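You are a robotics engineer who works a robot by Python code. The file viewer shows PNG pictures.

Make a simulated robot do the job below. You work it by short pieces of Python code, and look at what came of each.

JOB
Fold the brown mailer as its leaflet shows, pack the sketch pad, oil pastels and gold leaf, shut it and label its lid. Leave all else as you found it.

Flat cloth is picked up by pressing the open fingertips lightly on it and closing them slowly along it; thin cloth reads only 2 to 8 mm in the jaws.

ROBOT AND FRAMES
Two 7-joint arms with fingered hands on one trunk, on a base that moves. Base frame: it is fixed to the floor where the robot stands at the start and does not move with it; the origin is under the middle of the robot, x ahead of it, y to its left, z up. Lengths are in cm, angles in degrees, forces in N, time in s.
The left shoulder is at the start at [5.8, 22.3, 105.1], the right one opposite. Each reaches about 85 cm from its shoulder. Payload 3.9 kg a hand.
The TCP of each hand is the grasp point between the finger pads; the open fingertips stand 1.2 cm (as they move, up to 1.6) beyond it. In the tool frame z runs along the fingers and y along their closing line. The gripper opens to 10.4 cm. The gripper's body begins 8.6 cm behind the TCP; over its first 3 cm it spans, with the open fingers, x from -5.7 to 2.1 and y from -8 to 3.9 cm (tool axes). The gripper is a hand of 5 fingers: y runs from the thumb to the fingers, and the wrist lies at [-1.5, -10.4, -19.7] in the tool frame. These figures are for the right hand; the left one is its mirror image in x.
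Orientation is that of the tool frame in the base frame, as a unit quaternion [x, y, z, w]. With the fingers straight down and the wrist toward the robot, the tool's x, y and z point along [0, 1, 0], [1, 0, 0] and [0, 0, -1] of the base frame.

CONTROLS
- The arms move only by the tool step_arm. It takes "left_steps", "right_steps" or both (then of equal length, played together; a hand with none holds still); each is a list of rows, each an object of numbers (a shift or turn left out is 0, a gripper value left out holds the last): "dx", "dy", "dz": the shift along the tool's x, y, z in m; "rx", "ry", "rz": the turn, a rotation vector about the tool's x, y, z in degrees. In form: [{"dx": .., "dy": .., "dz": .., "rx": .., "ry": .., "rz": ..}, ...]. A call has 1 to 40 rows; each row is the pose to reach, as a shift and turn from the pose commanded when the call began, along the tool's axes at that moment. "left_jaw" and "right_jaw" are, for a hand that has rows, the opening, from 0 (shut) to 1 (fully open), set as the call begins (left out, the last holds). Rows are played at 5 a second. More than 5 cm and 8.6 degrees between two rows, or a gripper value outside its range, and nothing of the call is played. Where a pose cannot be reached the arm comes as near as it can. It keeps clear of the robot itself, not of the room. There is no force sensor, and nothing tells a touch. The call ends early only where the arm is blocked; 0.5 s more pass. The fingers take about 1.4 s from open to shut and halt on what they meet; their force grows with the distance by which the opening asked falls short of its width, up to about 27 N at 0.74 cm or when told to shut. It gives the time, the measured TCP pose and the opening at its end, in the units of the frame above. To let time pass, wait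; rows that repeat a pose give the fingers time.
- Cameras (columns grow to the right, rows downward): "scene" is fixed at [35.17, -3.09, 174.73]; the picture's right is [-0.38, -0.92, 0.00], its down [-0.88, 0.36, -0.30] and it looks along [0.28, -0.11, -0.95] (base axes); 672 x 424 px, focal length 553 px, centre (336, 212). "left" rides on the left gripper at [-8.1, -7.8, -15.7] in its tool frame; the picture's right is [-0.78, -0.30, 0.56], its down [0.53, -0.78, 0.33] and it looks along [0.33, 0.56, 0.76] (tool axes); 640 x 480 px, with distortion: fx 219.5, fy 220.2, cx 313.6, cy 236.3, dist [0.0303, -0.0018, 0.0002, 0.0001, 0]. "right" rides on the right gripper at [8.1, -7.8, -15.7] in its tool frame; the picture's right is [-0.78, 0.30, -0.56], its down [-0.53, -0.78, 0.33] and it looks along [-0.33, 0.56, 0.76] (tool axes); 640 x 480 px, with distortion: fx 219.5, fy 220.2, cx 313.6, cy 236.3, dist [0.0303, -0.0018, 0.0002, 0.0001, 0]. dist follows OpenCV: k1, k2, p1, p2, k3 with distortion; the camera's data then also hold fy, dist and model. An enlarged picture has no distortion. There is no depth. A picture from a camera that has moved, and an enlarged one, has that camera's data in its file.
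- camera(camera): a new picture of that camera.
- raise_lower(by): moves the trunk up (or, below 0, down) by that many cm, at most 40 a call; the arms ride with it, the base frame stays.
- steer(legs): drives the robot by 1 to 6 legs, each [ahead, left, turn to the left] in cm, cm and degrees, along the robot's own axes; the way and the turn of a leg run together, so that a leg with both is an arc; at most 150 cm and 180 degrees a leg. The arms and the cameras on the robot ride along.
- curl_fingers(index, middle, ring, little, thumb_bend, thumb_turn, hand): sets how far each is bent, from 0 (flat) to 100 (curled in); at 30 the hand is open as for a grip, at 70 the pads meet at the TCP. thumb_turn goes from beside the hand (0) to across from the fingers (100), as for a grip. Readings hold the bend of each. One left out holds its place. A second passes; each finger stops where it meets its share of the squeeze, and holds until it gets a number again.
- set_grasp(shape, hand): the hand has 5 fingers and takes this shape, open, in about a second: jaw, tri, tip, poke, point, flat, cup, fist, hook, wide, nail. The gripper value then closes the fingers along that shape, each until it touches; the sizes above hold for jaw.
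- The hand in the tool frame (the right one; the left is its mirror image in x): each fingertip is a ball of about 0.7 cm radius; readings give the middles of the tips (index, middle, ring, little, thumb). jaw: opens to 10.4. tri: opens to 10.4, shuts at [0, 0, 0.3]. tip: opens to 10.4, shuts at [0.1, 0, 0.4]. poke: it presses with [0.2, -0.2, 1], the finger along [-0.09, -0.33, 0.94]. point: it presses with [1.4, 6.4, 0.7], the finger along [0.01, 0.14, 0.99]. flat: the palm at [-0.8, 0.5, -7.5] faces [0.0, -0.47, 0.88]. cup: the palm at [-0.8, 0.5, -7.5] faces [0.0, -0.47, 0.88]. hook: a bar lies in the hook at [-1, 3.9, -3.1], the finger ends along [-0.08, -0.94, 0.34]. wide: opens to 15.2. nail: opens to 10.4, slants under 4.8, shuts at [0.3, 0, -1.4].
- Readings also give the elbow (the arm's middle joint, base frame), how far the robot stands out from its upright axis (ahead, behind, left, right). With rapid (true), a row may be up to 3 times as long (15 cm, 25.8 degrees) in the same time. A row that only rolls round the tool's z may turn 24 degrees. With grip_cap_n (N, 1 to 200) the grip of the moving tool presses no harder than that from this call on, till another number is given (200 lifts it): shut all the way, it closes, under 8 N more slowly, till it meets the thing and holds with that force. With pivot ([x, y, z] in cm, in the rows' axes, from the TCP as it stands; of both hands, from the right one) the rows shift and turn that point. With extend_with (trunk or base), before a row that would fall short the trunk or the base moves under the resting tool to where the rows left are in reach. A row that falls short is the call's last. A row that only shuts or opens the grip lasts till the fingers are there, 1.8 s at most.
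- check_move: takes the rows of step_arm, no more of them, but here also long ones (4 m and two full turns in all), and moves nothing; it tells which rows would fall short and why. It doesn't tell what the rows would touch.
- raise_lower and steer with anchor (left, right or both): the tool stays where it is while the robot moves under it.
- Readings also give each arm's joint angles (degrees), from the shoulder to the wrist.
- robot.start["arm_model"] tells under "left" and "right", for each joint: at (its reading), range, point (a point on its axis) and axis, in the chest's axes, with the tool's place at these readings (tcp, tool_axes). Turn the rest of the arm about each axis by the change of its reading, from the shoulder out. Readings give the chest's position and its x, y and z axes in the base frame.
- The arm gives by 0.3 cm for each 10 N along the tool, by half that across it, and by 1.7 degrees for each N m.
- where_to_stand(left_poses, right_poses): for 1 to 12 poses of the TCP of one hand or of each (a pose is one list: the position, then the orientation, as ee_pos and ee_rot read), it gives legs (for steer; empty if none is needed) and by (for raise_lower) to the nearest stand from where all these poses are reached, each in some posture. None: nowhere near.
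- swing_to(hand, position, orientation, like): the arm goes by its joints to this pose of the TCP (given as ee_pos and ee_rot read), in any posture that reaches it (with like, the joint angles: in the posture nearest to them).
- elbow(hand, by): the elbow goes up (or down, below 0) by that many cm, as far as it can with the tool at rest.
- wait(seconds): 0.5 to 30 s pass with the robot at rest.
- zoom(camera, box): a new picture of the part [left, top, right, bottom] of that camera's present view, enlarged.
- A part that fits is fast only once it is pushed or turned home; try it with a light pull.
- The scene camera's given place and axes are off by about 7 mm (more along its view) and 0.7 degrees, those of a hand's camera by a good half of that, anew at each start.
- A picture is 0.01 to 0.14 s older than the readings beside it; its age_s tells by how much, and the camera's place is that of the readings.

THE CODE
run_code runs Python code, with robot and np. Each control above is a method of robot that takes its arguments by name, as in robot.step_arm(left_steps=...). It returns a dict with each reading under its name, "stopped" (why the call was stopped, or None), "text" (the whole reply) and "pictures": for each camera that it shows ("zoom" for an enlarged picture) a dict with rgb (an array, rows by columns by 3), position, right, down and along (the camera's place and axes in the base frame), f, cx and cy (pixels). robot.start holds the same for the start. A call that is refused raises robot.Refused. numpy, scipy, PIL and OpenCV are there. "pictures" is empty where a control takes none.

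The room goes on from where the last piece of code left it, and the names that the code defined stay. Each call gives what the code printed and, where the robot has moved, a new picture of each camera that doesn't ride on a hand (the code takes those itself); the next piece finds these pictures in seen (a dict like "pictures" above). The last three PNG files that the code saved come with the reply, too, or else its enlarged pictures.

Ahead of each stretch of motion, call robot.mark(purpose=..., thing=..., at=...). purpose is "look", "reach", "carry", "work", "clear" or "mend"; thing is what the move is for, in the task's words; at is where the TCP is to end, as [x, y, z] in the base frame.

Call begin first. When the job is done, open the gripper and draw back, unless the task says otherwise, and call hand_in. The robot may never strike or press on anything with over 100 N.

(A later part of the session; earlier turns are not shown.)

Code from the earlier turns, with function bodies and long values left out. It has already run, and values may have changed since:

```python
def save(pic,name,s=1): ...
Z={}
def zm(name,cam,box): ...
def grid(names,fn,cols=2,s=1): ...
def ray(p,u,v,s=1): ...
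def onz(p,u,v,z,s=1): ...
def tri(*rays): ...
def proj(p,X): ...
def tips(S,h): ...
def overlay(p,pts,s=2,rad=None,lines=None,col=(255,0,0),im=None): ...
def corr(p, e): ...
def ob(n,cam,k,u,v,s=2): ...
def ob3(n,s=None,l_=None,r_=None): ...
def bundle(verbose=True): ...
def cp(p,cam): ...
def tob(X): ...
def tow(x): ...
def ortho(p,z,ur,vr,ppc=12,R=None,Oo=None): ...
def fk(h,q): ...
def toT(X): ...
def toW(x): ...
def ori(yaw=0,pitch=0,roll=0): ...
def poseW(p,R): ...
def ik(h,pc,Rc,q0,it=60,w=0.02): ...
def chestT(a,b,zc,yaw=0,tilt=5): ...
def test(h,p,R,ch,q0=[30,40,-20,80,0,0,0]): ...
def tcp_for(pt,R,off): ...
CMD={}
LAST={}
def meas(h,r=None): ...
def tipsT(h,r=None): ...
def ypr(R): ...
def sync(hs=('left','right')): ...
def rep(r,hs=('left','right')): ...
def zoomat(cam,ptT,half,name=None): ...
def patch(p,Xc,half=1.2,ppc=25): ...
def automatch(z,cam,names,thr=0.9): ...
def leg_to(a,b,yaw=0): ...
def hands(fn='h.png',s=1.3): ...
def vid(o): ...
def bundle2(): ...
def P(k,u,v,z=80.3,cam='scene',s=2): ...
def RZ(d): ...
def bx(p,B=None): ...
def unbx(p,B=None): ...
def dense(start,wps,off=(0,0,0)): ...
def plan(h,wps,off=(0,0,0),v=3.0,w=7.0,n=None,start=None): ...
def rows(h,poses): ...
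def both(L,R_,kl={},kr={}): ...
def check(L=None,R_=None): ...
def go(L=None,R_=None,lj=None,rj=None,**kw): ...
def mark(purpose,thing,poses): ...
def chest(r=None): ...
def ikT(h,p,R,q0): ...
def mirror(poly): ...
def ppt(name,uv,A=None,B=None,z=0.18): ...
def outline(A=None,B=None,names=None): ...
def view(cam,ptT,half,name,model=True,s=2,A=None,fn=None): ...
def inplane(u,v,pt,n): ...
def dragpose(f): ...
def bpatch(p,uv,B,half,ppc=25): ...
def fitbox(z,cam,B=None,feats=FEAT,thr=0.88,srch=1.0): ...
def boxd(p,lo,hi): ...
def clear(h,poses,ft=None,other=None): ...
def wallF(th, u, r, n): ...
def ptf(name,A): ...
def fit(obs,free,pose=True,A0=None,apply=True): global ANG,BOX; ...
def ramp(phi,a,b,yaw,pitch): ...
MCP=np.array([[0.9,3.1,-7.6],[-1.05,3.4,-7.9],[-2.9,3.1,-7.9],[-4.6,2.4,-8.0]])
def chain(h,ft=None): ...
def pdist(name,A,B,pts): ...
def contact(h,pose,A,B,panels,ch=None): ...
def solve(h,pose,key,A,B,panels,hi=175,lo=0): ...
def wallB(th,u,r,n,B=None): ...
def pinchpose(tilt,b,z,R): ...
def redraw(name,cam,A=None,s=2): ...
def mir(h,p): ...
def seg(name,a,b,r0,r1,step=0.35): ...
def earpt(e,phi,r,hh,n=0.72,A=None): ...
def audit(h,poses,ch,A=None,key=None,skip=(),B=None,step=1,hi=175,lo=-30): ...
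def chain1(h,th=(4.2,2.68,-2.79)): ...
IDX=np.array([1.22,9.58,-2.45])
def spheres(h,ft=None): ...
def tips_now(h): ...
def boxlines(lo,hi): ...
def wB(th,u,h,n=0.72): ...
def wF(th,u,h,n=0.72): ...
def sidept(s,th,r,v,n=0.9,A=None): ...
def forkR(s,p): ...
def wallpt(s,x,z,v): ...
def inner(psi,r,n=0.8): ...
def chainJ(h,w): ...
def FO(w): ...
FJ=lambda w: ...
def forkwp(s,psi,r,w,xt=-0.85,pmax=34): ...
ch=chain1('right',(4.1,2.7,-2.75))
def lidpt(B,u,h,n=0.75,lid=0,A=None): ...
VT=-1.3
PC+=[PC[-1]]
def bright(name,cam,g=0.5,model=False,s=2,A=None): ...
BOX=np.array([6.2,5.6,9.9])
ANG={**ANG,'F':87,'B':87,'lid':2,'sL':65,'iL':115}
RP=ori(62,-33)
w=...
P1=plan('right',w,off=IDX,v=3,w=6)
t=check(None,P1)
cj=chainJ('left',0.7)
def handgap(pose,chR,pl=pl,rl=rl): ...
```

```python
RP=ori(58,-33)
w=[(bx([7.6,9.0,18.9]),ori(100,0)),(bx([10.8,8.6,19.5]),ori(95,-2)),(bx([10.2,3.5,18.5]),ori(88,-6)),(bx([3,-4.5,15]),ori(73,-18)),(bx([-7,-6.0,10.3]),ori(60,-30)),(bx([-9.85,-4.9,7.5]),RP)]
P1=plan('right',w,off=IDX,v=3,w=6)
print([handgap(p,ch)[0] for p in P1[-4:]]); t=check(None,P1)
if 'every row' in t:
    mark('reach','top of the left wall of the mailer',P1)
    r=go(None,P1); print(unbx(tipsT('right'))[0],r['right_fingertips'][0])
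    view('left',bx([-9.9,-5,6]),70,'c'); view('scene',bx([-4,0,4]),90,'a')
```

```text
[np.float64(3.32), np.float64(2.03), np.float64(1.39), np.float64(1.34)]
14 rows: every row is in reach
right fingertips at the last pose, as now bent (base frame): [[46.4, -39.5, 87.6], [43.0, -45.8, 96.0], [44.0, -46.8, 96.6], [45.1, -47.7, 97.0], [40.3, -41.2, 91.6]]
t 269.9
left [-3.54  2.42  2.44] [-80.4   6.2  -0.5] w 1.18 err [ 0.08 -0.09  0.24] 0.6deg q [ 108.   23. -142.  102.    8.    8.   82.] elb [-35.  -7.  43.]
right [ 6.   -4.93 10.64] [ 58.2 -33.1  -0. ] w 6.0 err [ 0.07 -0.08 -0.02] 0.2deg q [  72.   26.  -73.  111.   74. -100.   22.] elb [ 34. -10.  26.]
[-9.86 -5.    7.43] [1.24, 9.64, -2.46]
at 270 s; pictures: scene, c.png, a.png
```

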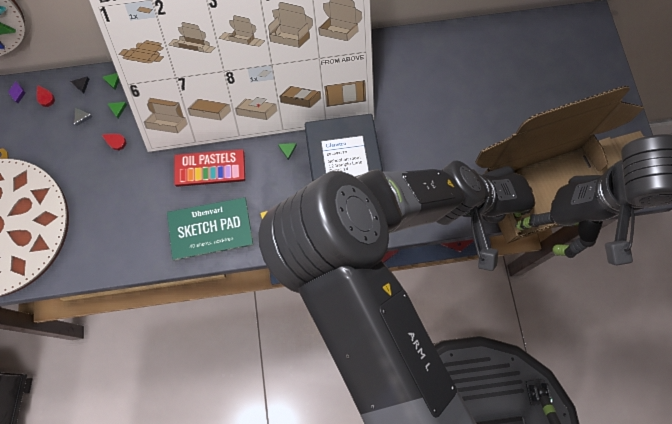

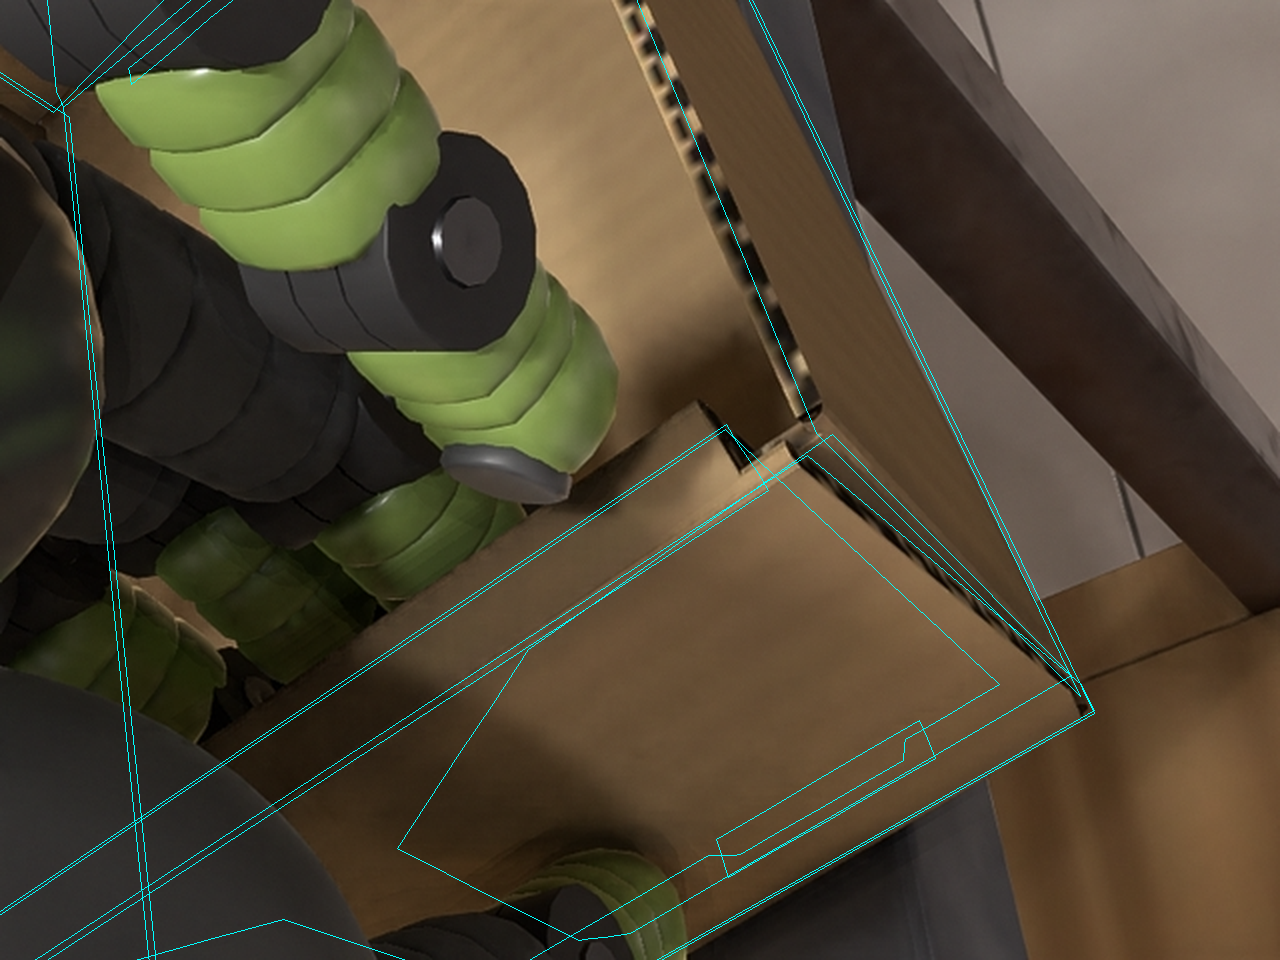

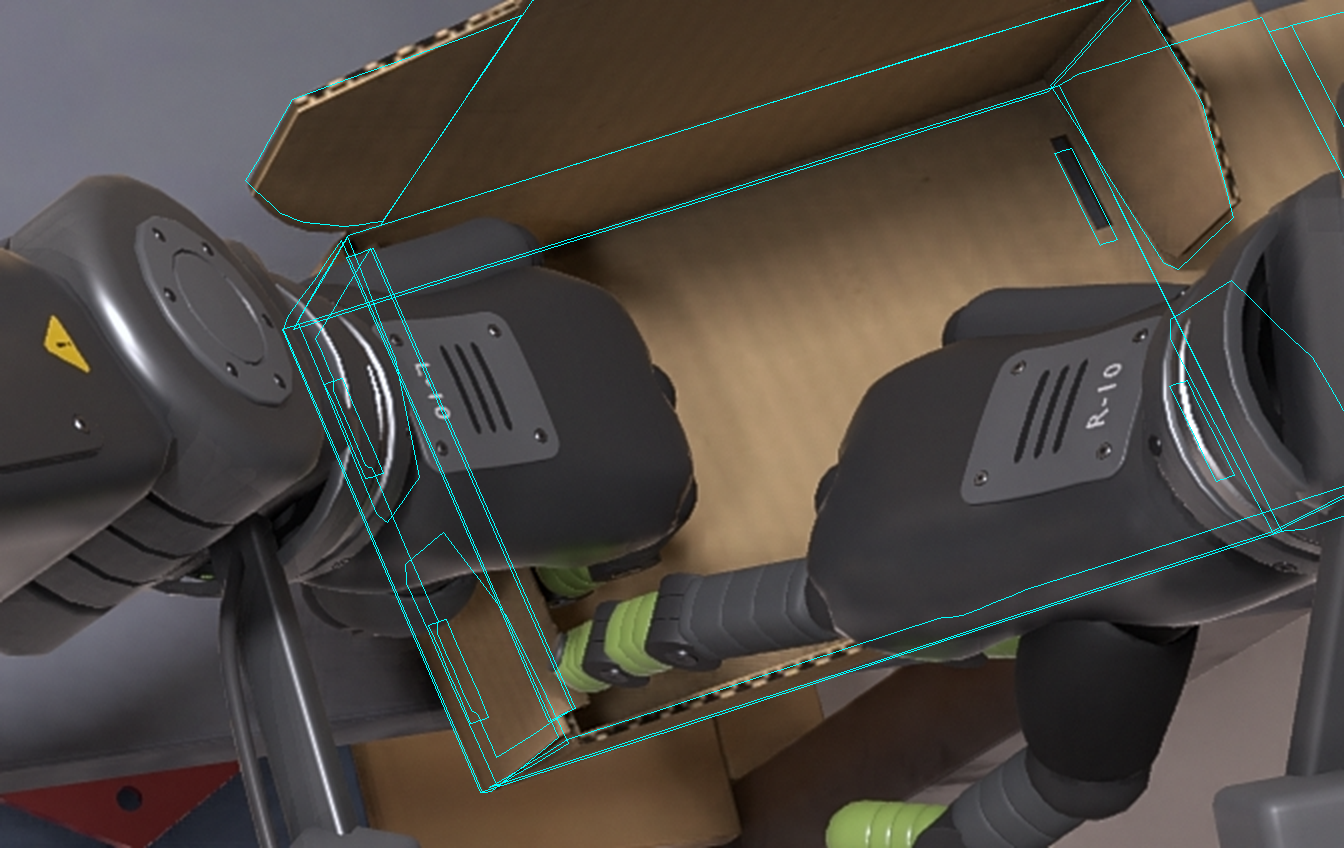

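```python
P1=plan('right',[(bx([-9.7,-4.7,6.8]),RP),(bx([-9.75,-4.7,5.75]),RP)],off=IDX,v=0.35,w=6); P1+=[P1[-1]]
PL=plan('left',[(CMD['left'][0]+[0,0,-0.35],CMD['left'][1])],n=len(P1))
mark('work','top of the left wall of the mailer: press the tabs home',P1)
r=go(PL,P1); print(unbx(tipsT('right'))[0],r['right_fingertips'][0],unbx(tipsT('left')).round(2)[[0,1,4]])
view('left',bx([-9.9,-5.6,5.6]),45,'c',model=False); zoomat('right',bx([-9.6,0,1]),75,'b'); bright('b','right',0.6); view('scene',bx([-4,0,4]),90,'a')
```

```text
t 272.0
left [-3.65  2.36  2.33] [-80.4   6.2  -0.3] w 1.25 err [-0.03 -0.15  0.48] 0.4deg q [ 108.   23. -142.  102.    8.    8.   82.] elb [-35.  -7.  43.]
right [ 6.04 -4.6   8.87] [ 58.8 -32.3   0.3] w 6.6 err [ 0.05  0.04 -0.04] 1.0deg q [ 70.  26. -74. 110.  72. -98.  20.] elb [ 34. -10.  25.]
[-10.39  -4.01   6.09] [1.07, 10.23, -3.17] [[ -9.02  -2.16   2.19]
 [ -8.96  -0.35   2.13]
 [-10.86  -1.53   2.15]]
at 272 s; pictures: scene, c.png, b.png, a.png
```

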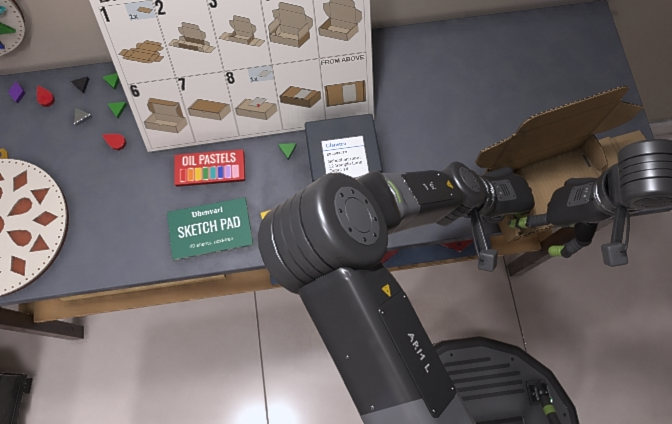

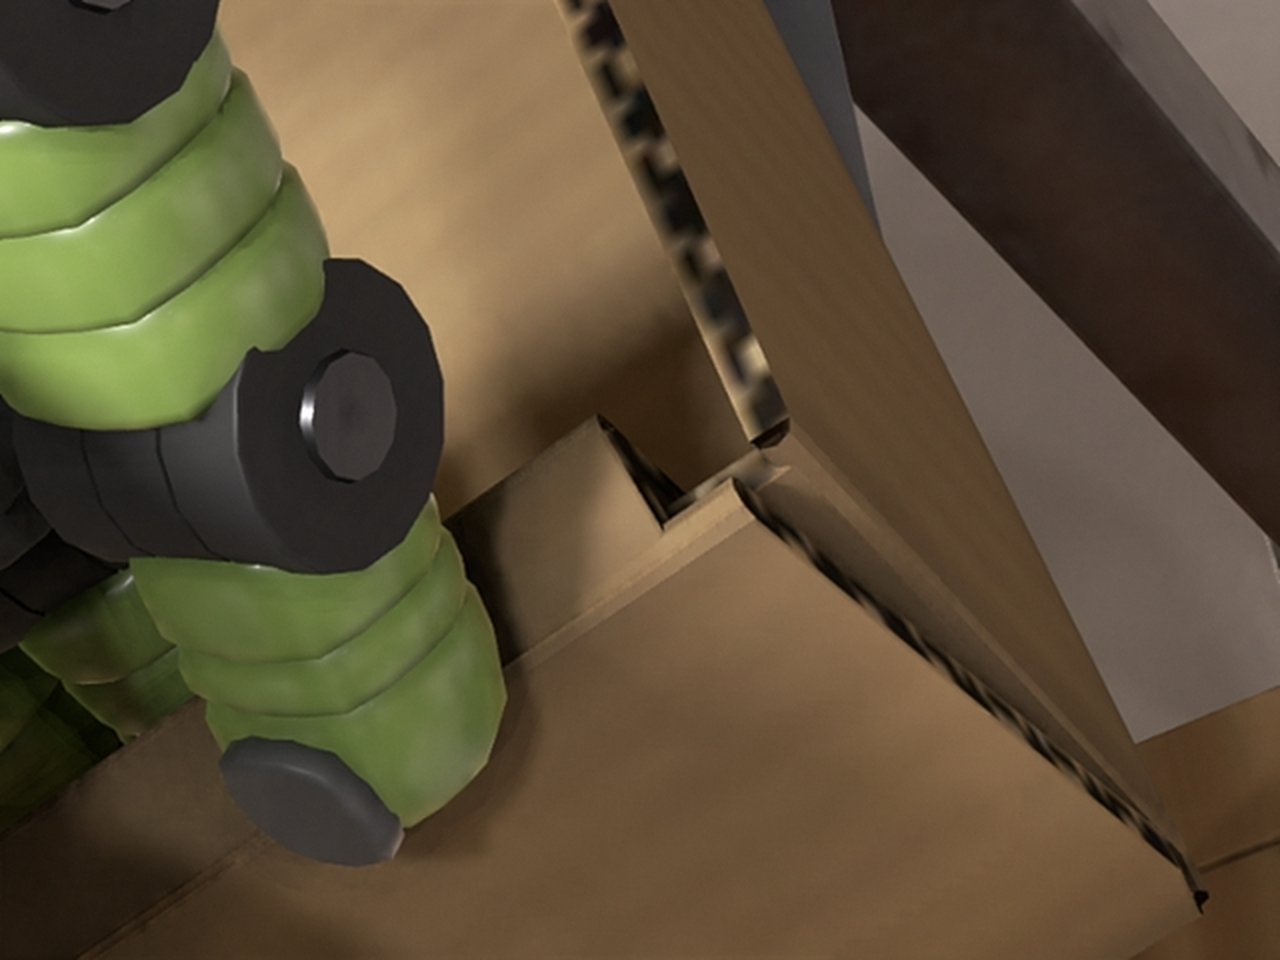

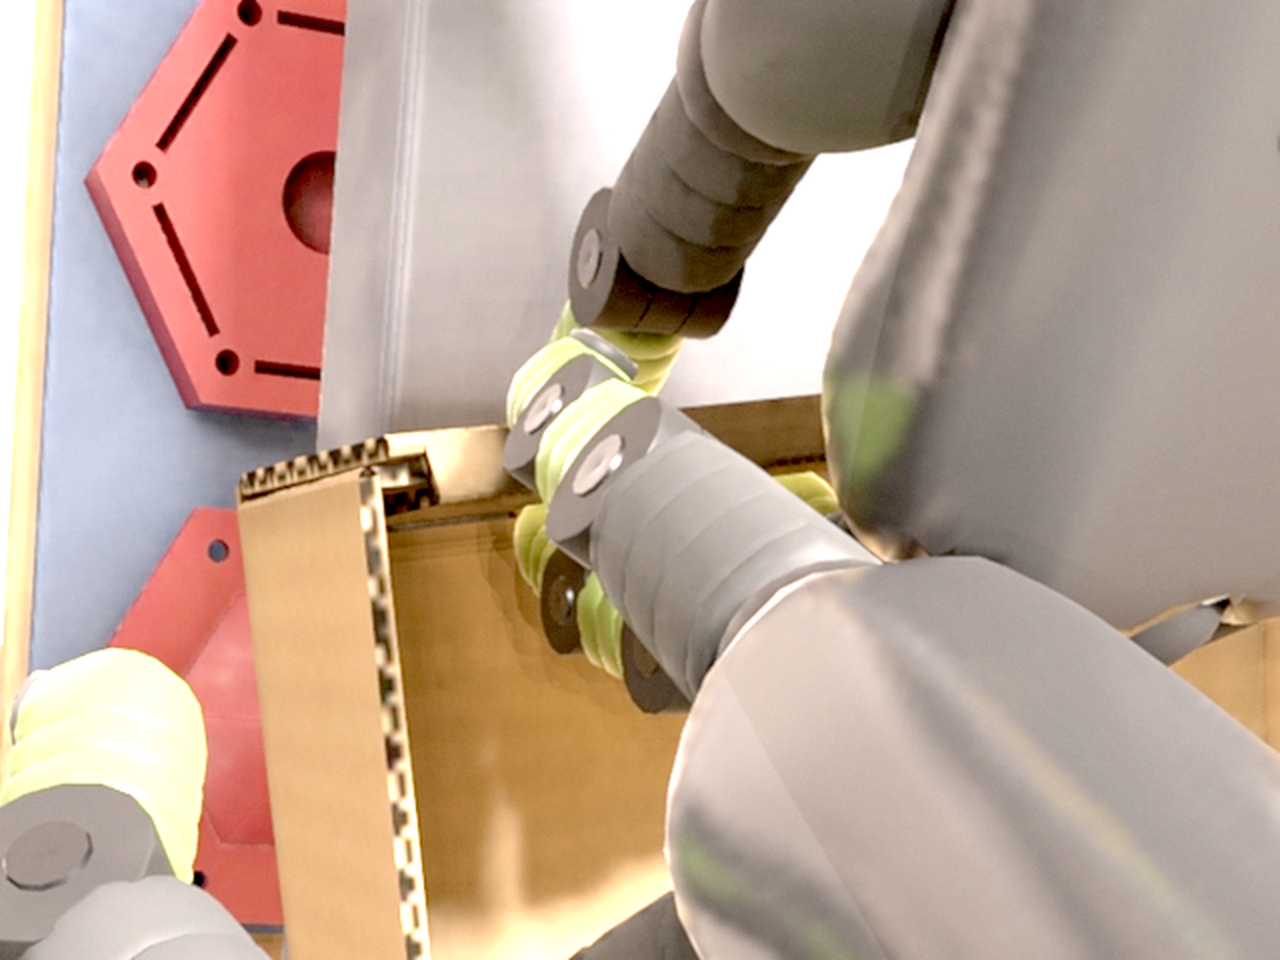

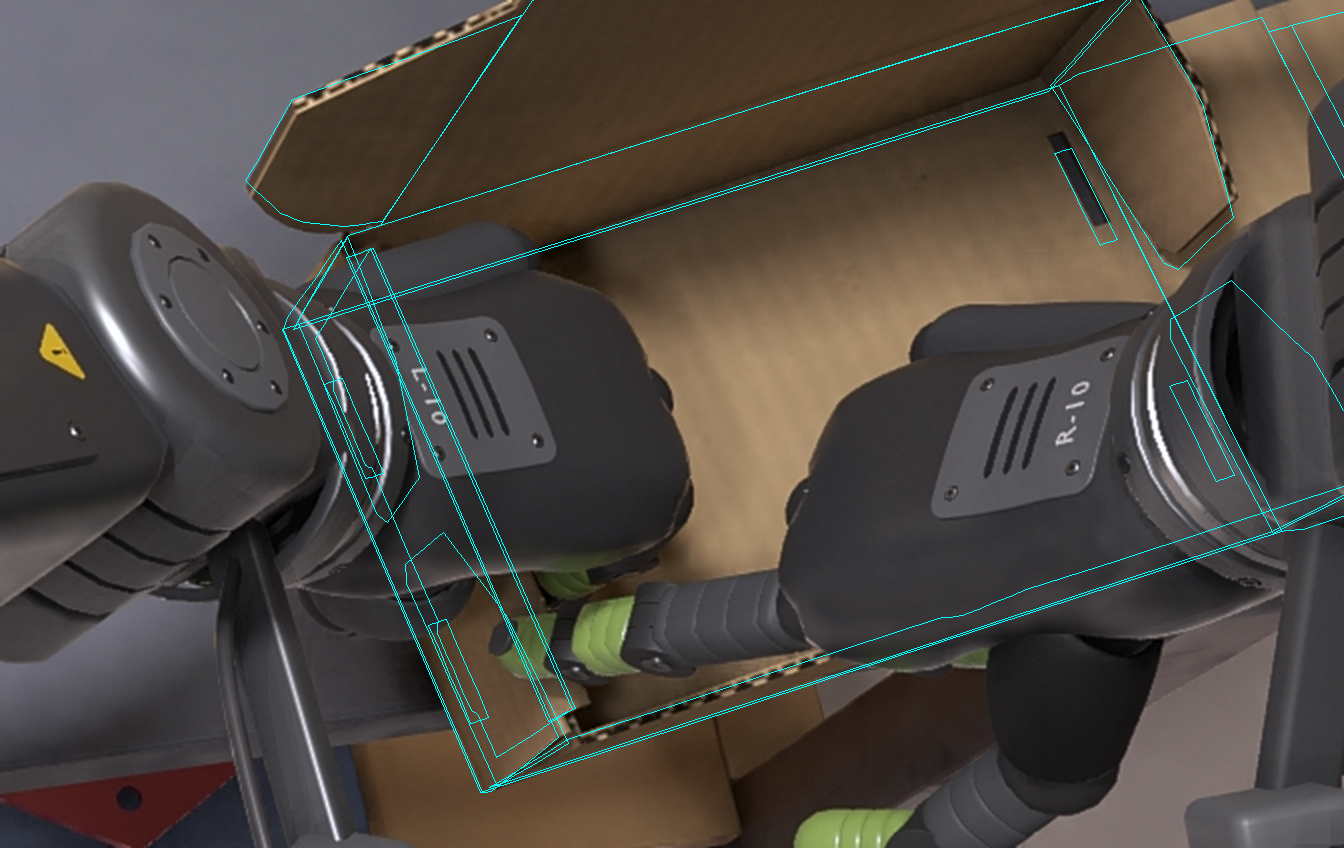

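```python
p=cp(Z['c'],'left')
for s_ in (45,55,65,75,85,90,100):
    A={**ANG,'oL':90,'sL':s_,'iL':180-s_}
    q=proj(p,toW(ppt('sL',[(-15.93,-5.79),(-16.55,-5.75)],A,z=0.0)))*2; print(s_,(q[1]-q[0]).round(), q[0].round())
q=proj(p,toW(ppt('oL',[(-15.93,-6.2),(-10.36,-6.1)],A,z=0.0)))*2; print(q.round())
zoomat('right',bx([-9.9,-5.6,3.5]),26,'b'); bright('b','right',0.8)
```

```text
45 [ -81. -101.] [697. 530.]
55 [ -75. -104.] [695. 526.]
65 [ -67. -103.] [693. 522.]
75 [-58. -99.] [691. 519.]
85 [-47. -92.] [689. 515.]
90 [-41. -88.] [689. 513.]
100 [-29. -77.] [688. 510.]
[[ 778.  497.]
 [1237.  899.]]
at 272 s; pictures: b.png
```

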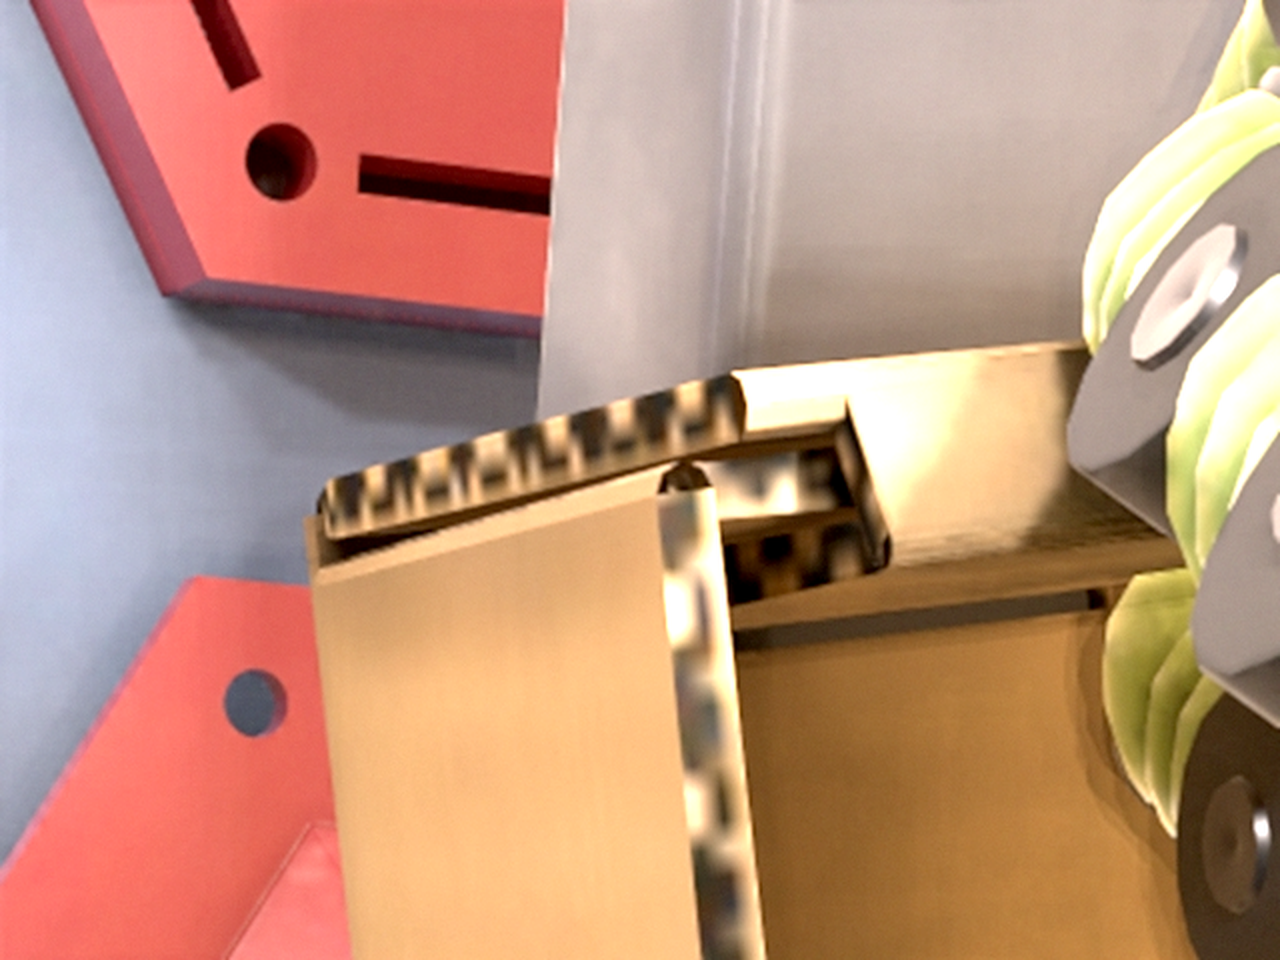

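```python
I30=np.array([0.6,5.9,0.3])
def chain30(h,th=(4.1,2.7,-2.75)):
    out=[c for c in chain1('right',th) if not c[0].startswith('I')]
    m=MCP[0]; d=I30-m; nrm=np.array([0,d[2],-d[1]])/np.linalg.norm(d[1:]); p=m+0.52*d+1.0*nrm; q=m+0.8*d+0.6*nrm
    out+=seg('Id',I30,q,0.72,0.85)+seg('Im',q,p,0.85,0.95)+seg('Ip',p,m,0.95,1.15)
    out+=[('w',np.array([-1.5,-10.4,-19.7]),5.2),('w0',np.array([-1.5,-6,-14.2]),3.8)]
    return [(n,mir(h,c),r) for n,c,r in out]
c30=chain30('right')
cj=chainJ('left',0.7)+[('w',np.array([1.5,-10.4,-19.7]),5.2),('w0',np.array([1.5,-6,-14.2]),3.8),('back',np.array([0,0.5,-10.5]),2.4),('back2',np.array([0,-2.5,-12.5]),2.6)]
pl=np.array([CMD['left'][0]+CMD['left'][1]@c for _,c,_ in cj]); rl=np.array([r for *_,r in cj])
P0=plan('right',[(CMD['right'][0]+[0.3,-0.3,2.4],ori(56,-28))],v=1.2)
for y,pt in [(58,0),(50,0),(45,3),(40,0)]:
    Rq=ori(y,pt); pose=(tcp_for(bx([-9.7,-4.7,6.2]),Rq,I30),Rq)
    print(y,pt,handgap(pose,c30,pl,rl),contact('right',pose,ANG,BOX,['F','eFR','lid'],c30)[:3],ikT('right',*pose,np.array(LAST['r']['right_joint angles']))[0].round())
print(unbx(P0[-1][0]+P0[-1][1]@I30),contact('right',P0[-1],ANG,BOX,['F','iL','sL'],c30)[:3])
```

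```text
58 0 (np.float64(1.08), 'Ip0.0', np.int64(149)) (0.99, 'F', 'Id0.0') [ 55.  40. -68. 124.  53. -66.  18.]
50 0 (np.float64(1.09), 'Ip0.0', np.int64(149)) (0.99, 'F', 'Id0.0') [ 55.  39. -70. 127.  46. -70.  31.]
45 3 (np.float64(1.28), 'Im1.4', np.int64(28)) (0.99, 'F', 'Id0.0') [ 53.  39. -71. 130.  38. -70.  38.]
40 0 (np.float64(1.08), 'Ip0.0', np.int64(149)) (0.99, 'F', 'Id0.0') [ 56.  36. -73. 130.  37. -77.  45.]
[-5.79 -7.31  8.28] (2.02, 'F', 'Id0.0')
at 272 s; pictures: none, as the robot has not moved
```

```python
BOX=np.array([6.12,5.76,10.6]); RP=ori(52,2)
mark('mend','top of the left wall of the mailer: press again',P0)
r=go(None,P0)
r=robot.curl_fingers(hand='right',index=30); LAST['r']=r; print(r['right_fingertips'],r['right_bend'])
I30=np.array(r['right_fingertips'][0]); c30=chain30('right')
P1=plan('right',[(bx([-7.5,-6.0,8.6]),ori(53,-10)),(bx([-9.6,-4.8,7.6]),RP)],off=I30,v=1.2,w=6)
print([handgap(p,c30,pl,rl)[0] for p in P1],min(contact('right',p,ANG,BOX,['F','iL','sL','eFR'],c30)[0] for p in P1))
P2=plan('right',[(bx([-9.62,-4.75,5.9]),RP)],off=I30,v=0.35,w=6,start=P1[-1]); P2+=[P2[-1]]
t=check(None,P1+P2)
if 'every row' in t:
    mark('work','top of the left wall of the mailer: press the tabs home',P2)
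    r=go(None,P1+P2); print(unbx(tipsT('right'))[0],r['right_fingertips'][0],unbx(tipsT('left')).round(2)[[0,1,4]])
    view('left',bx([-9.9,-5.6,5.6]),45,'c',model=False); zoomat('right',bx([-9.6,-3,3]),75,'b'); bright('b','right',0.7); view('scene',bx([-4,0,4]),90,'a')
```

```text
t 273.4
left [-3.6   2.38  2.24] [-80.4   6.2  -0.3] w 1.17 err [ 0.03 -0.13  0.39] 0.4deg q [ 108.   23. -142.  102.    8.    8.   82.] elb [-35.  -8.  43.]
right [ 6.49 -4.97 11.24] [ 56.2 -28.   -0. ] w 6.15 err [ 0.19 -0.03 -0.07] 0.2deg q [ 72.  29. -71. 115.  73. -97.  24.] elb [ 36. -10.  27.]
[[0.65, 6.72, -0.18], [-0.97, -0.66, -5.74], [-2.53, -1.03, -6.3], [-3.95, -1.06, -6.7], [4.02, 2.63, -2.63]] [24.0, 100.0, 100.0, 100.0, 96.0, 60.0]
[np.float64(2.07), np.float64(1.95), np.float64(1.83), np.float64(1.69), np.float64(1.31), np.float64(1.16), np.float64(1.18)] 0.82
14 rows: every row is in reach
right fingertips at the last pose, as now bent (base frame): [[46.6, -39.6, 86.1], [41.5, -45.6, 91.3], [42.2, -47.0, 91.9], [43.0, -48.2, 92.3], [41.3, -39.5, 88.4]]
t 278.1
left [-3.65  2.28  2.12] [-80.3   6.1  -0.2] w 0.82 err [-0.03 -0.23  0.27] 0.2deg q [ 108.   23. -142.  102.    8.    8.   82.] elb [-35.  -7.  43.]
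right [ 3.18 -4.33  6.17] [52.3  3.7  0.4] w 3.95 err [-0.04 -0.04  0.68] 1.8deg q [ 52.  43. -69. 129.  45. -64.  27.] elb [ 42. -19.  20.]
[-8.88 -5.48  6.22] [0.49, 5.65, 0.32] [[ -8.97  -2.25   1.89]
 [ -8.98  -0.52   1.97]
 [-11.02  -1.69   1.8 ]]
at 278 s; pictures: scene, c.png, b.png, a.png
```

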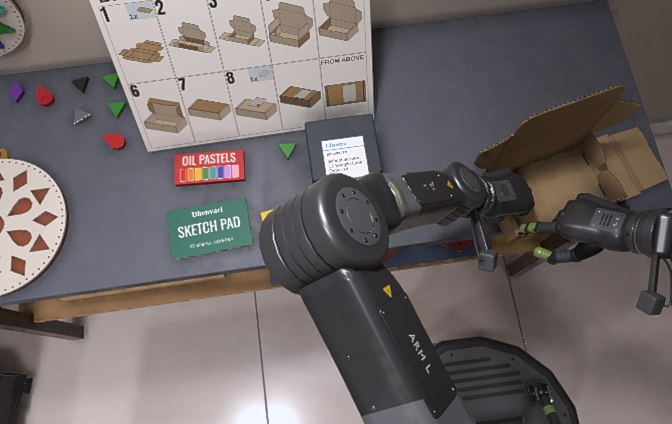

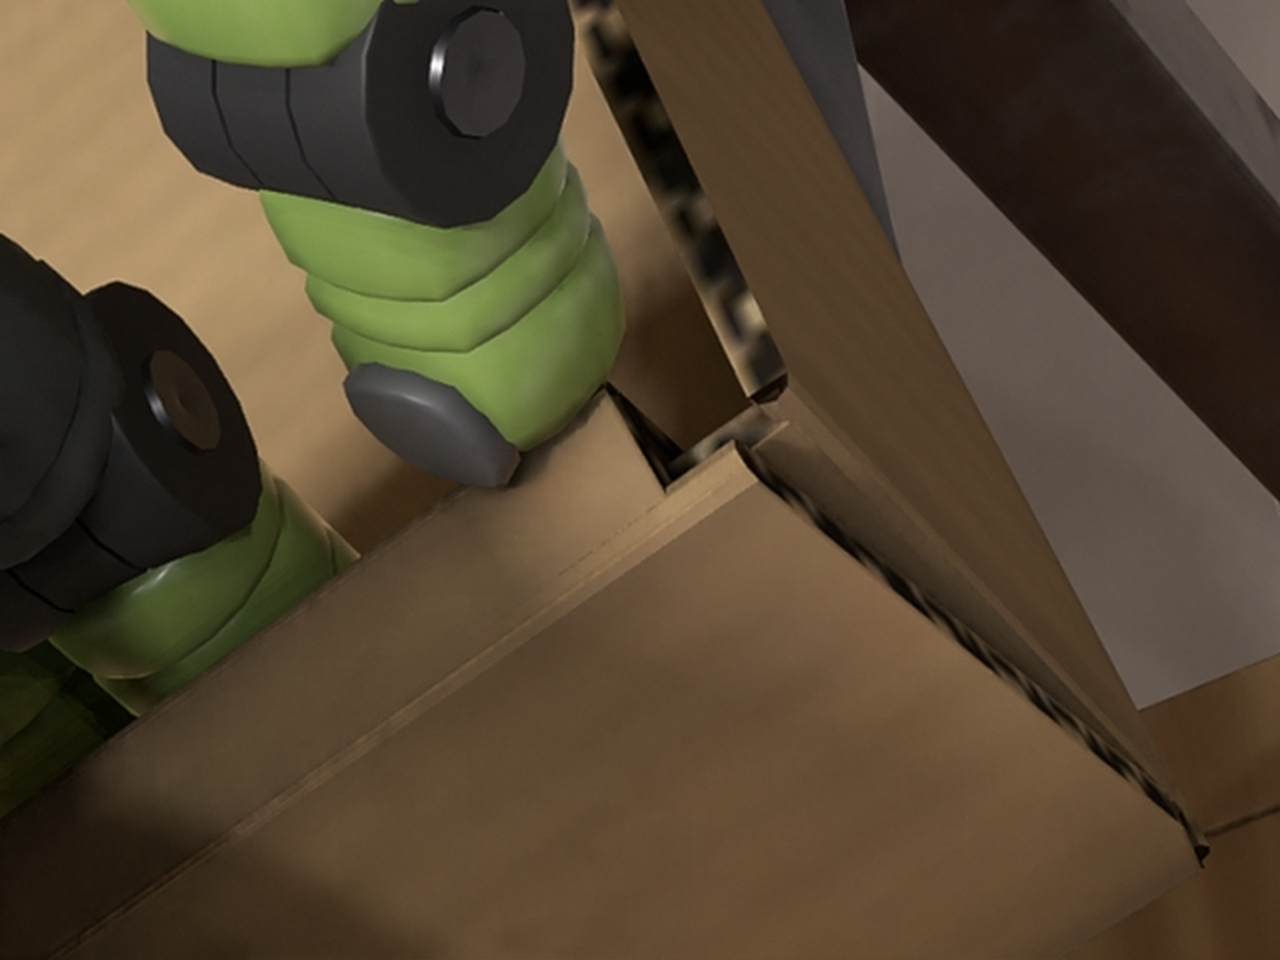

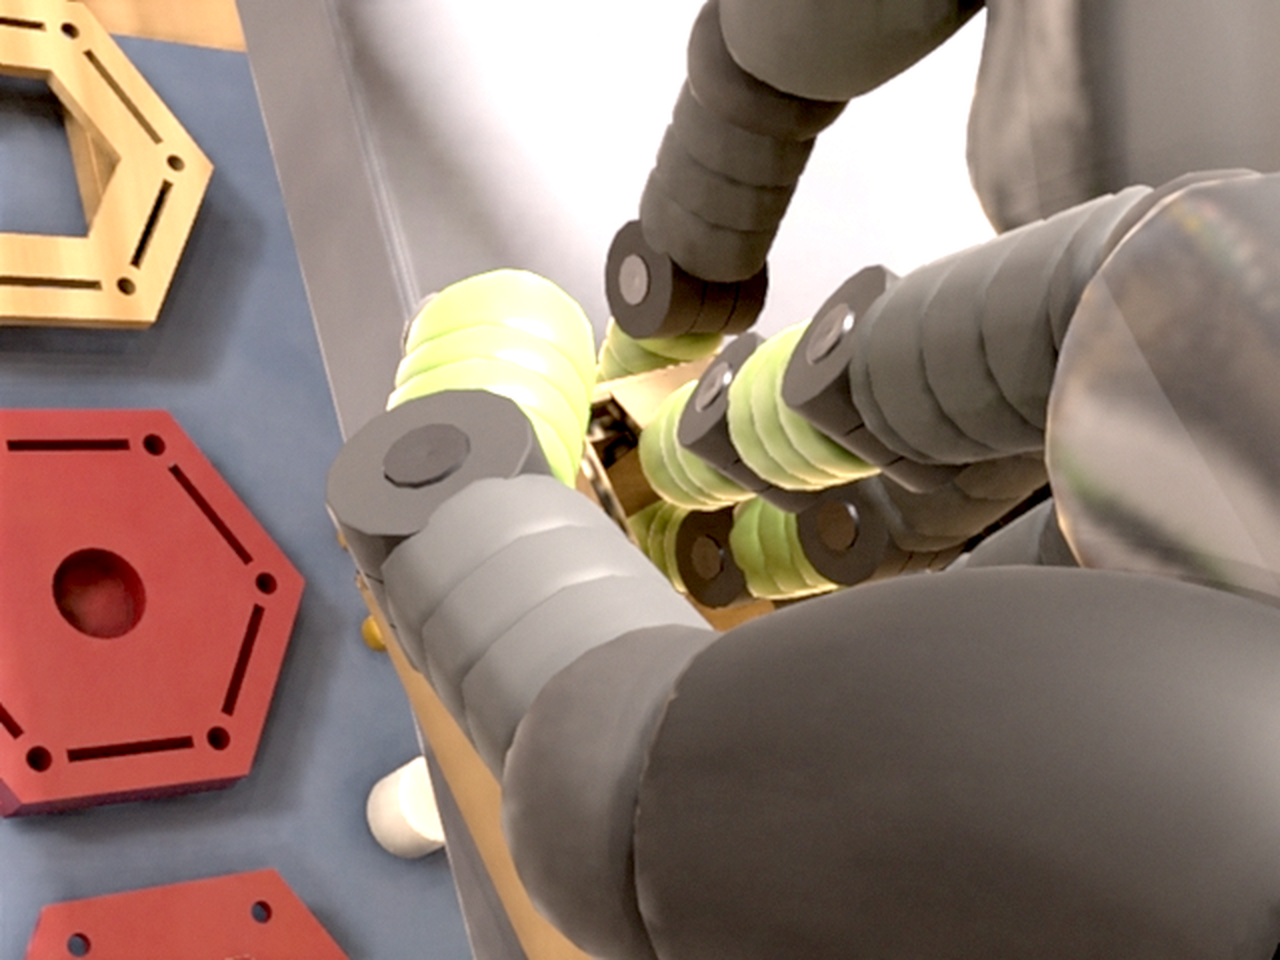

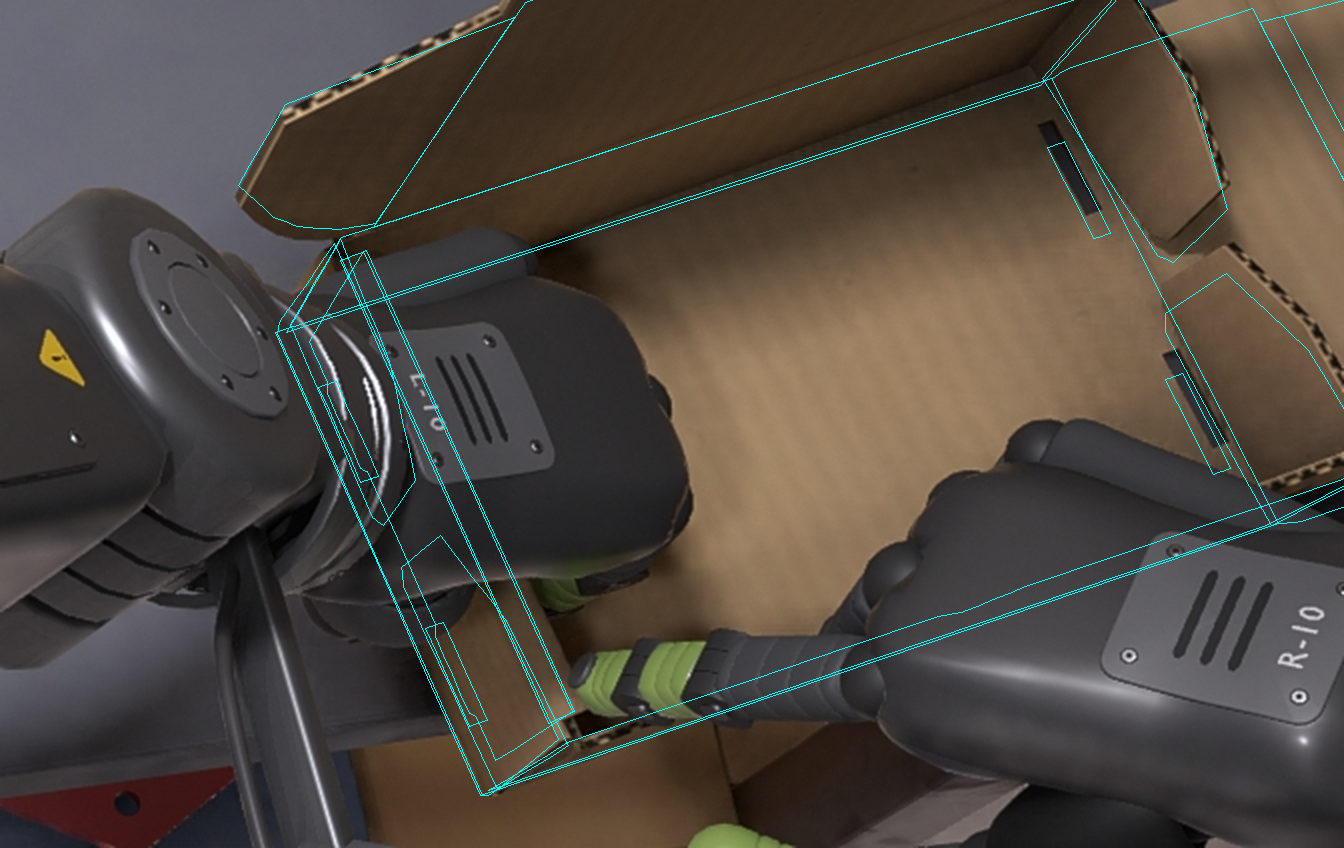

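```python
I30=np.array([0.55,5.8,0.32]); c30=chain30('right'); BOX=np.array([6.05,5.95,12.0])
print(unbx(tipsT('left')).round(2)[[0,1,4]])
t0=CMD['right'][0]+CMD['right'][1]@I30
P1=plan('right',[(t0+[0,0,1.6],RP),(bx([-9.75,-4.7,7.15]),RP)],off=I30,v=0.6,w=6)
P2=plan('right',[(bx([-9.75,-4.7,5.85]),RP)],off=I30,v=0.33,w=6,start=P1[-1]); P2+=[P2[-1]]
print([handgap(p,c30,pl,rl)[0] for p in P1+P2])
mark('mend','top of the left wall of the mailer: press the tabs home',P2)
r=go(None,P1+P2); print(unbx(tipsT('right'))[0],r['right_fingertips'][0],unbx(tipsT('left')).round(2)[[0,1,4]])
view('left',bx([-9.9,-5.6,5.6]),45,'c',model=False); view('scene',bx([-4,0,4]),90,'a')
```

```text
[[ -9.    -2.23   1.89]
 [ -8.96  -0.5    1.97]
 [-11.03  -1.62   1.8 ]]
[np.float64(1.5), np.float64(1.46), np.float64(1.41), np.float64(1.31), np.float64(1.02), np.float64(0.83), np.float64(0.89), np.float64(0.99), np.float64(1.15), np.float64(1.21), np.float64(1.21), np.float64(1.21)]
t 281.2
left [-3.69  2.31  2.09] [-80.3   6.2  -0.4] w 0.86 err [-0.07 -0.2   0.24] 0.5deg q [ 108.   23. -142.  102.    8.    8.   82.] elb [-35.  -7.  43.]
right [ 2.41 -3.82  6.19] [52.3  2.5  0.1] w 3.99 err [ 0.   -0.01  0.22] 0.6deg q [ 53.  40. -69. 127.  45. -66.  27.] elb [ 41. -18.  20.]
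[-9.89 -4.59  6.35] [0.55, 5.99, 0.1] [[ -9.11  -2.24   1.85]
 [ -9.06  -0.58   1.98]
 [-11.06  -1.59   1.77]]
at 281 s; pictures: scene, c.png, a.png
```

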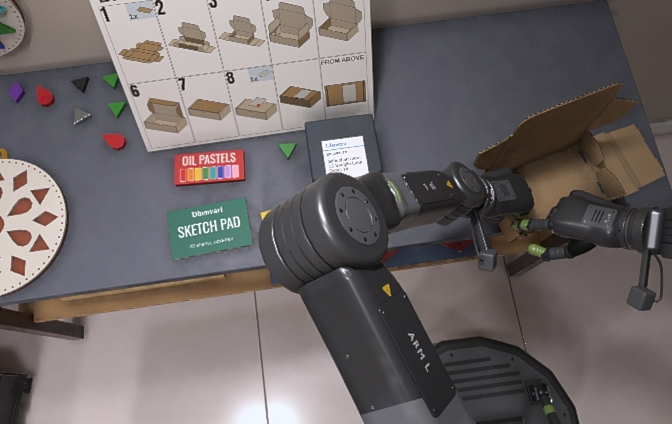

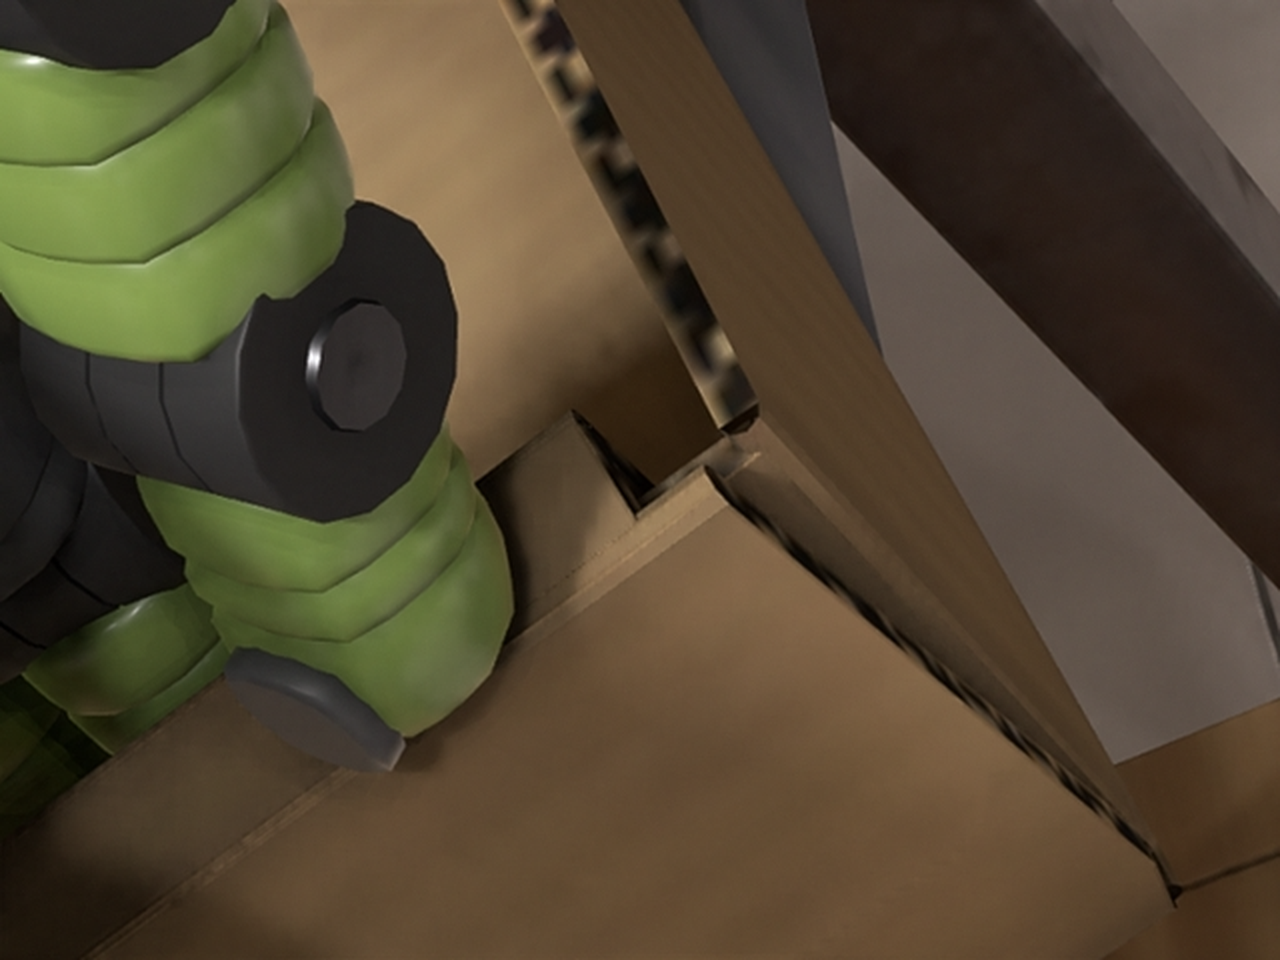

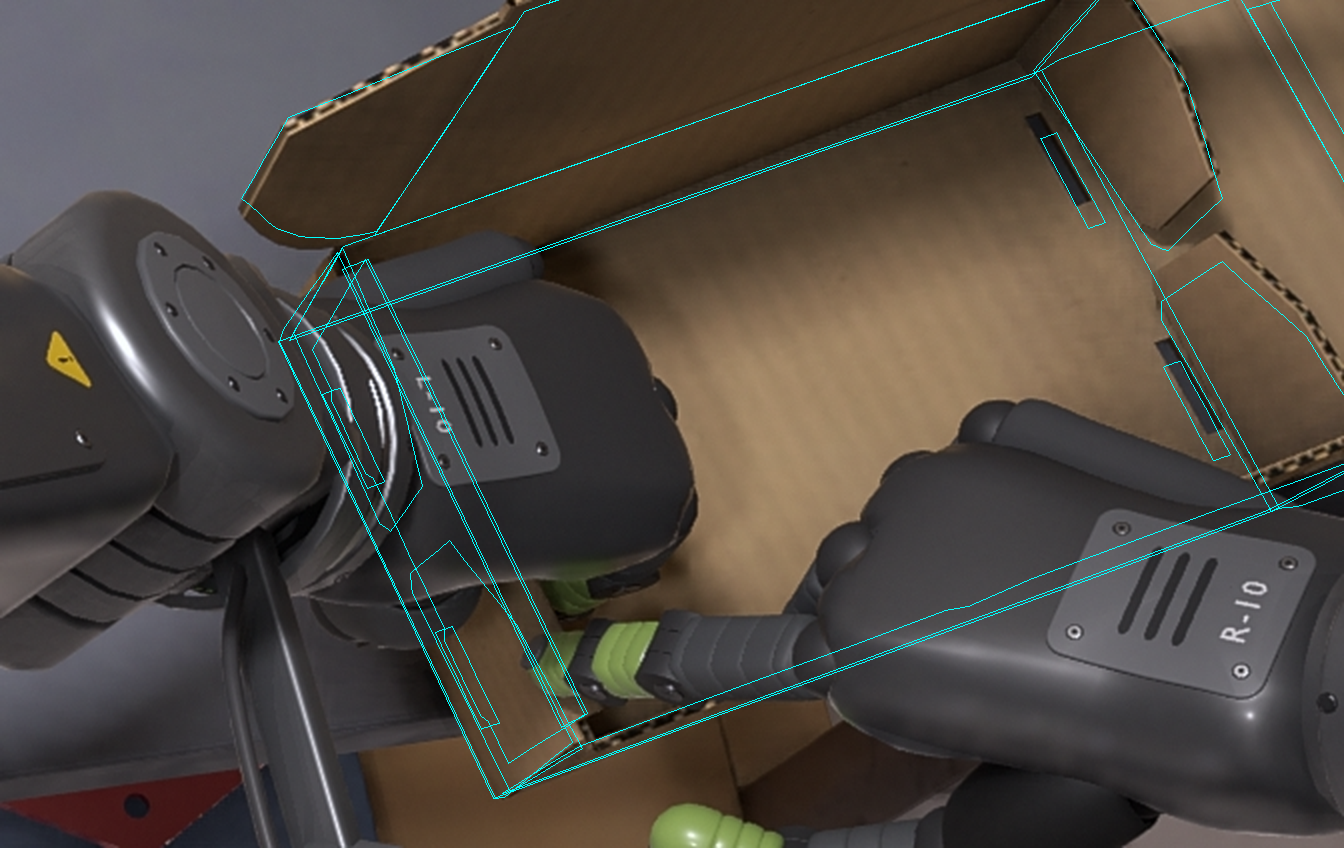

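```python
p0=CMD['right']
P2=[(p0[0]+[0,0,-0.3],p0[1]),(p0[0]+[0,0,-0.6],p0[1]),(p0[0]+[0,0,-0.6],p0[1])]
mark('work','top of the left wall of the mailer: press the tabs home',P2)
r=go(None,P2); print(unbx(tipsT('right'))[0],r['right_fingertips'][0],unbx(tipsT('left')).round(2)[[0,1,4]])
view('left',bx([-9.9,-5.6,5.6]),45,'c',model=False)
P3=plan('right',[(bx([-9.6,-4.9,8.0]),RP),(bx([-5,-5.5,10]),ori(60,2)),(bx([5,-3,12]),ori(85,2))],off=I30,v=2.5,w=6)
print([handgap(p,c30,pl,rl)[0] for p in P3],min(contact('right',p,ANG,BOX,['F','eFR','eBR','lid','wR'],c30)[0] for p in P3))
mark('clear','mailer',P3)
r=go(None,P3)
zoomat('right',bx([-9.6,0,1.5]),50,'b'); bright('b','right',0.6); view('scene',bx([0,0,4]),110,'a')
```

```text
t 282.4
left [-3.69  2.26  2.07] [-80.2   6.3  -0.4] w 0.94 err [-0.07 -0.25  0.22] 0.5deg q [ 108.   23. -142.  102.    8.    8.   82.] elb [-35.  -7.  43.]
right [ 2.25 -3.65  6.02] [52.2  3.5  0.1] w 3.98 err [-0.16  0.17  0.65] 1.5deg q [ 52.  40. -69. 127.  44. -65.  27.] elb [ 41. -18.  20.]
[-10.    -4.38   6.29] [0.55, 5.99, 0.1] [[ -8.95  -2.23   1.89]
 [ -9.07  -0.62   1.96]
 [-11.02  -1.62   1.82]]
[np.float64(1.16), np.float64(0.98), np.float64(1.22), np.float64(2.55), np.float64(4.04), np.float64(5.9), np.float64(7.99), np.float64(10.05), np.float64(11.06)] 1.02
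t 284.7
left [-3.54  2.3   2.16] [-80.2   6.2  -0.4] w 0.96 err [ 0.08 -0.21  0.31] 0.5deg q [ 108.   23. -142.  102.    8.    8.   82.] elb [-35.  -7.  43.]
right [17.45  4.04 12.07] [84.9  2.   0.1] w 3.96 err [ 0.05 -0.05 -0.05] 0.1deg q [ 64.  53. -60. 100. 102. -72. -47.] elb [ 46. -20.  27.]
at 285 s; pictures: scene, c.png, b.png, a.png
```

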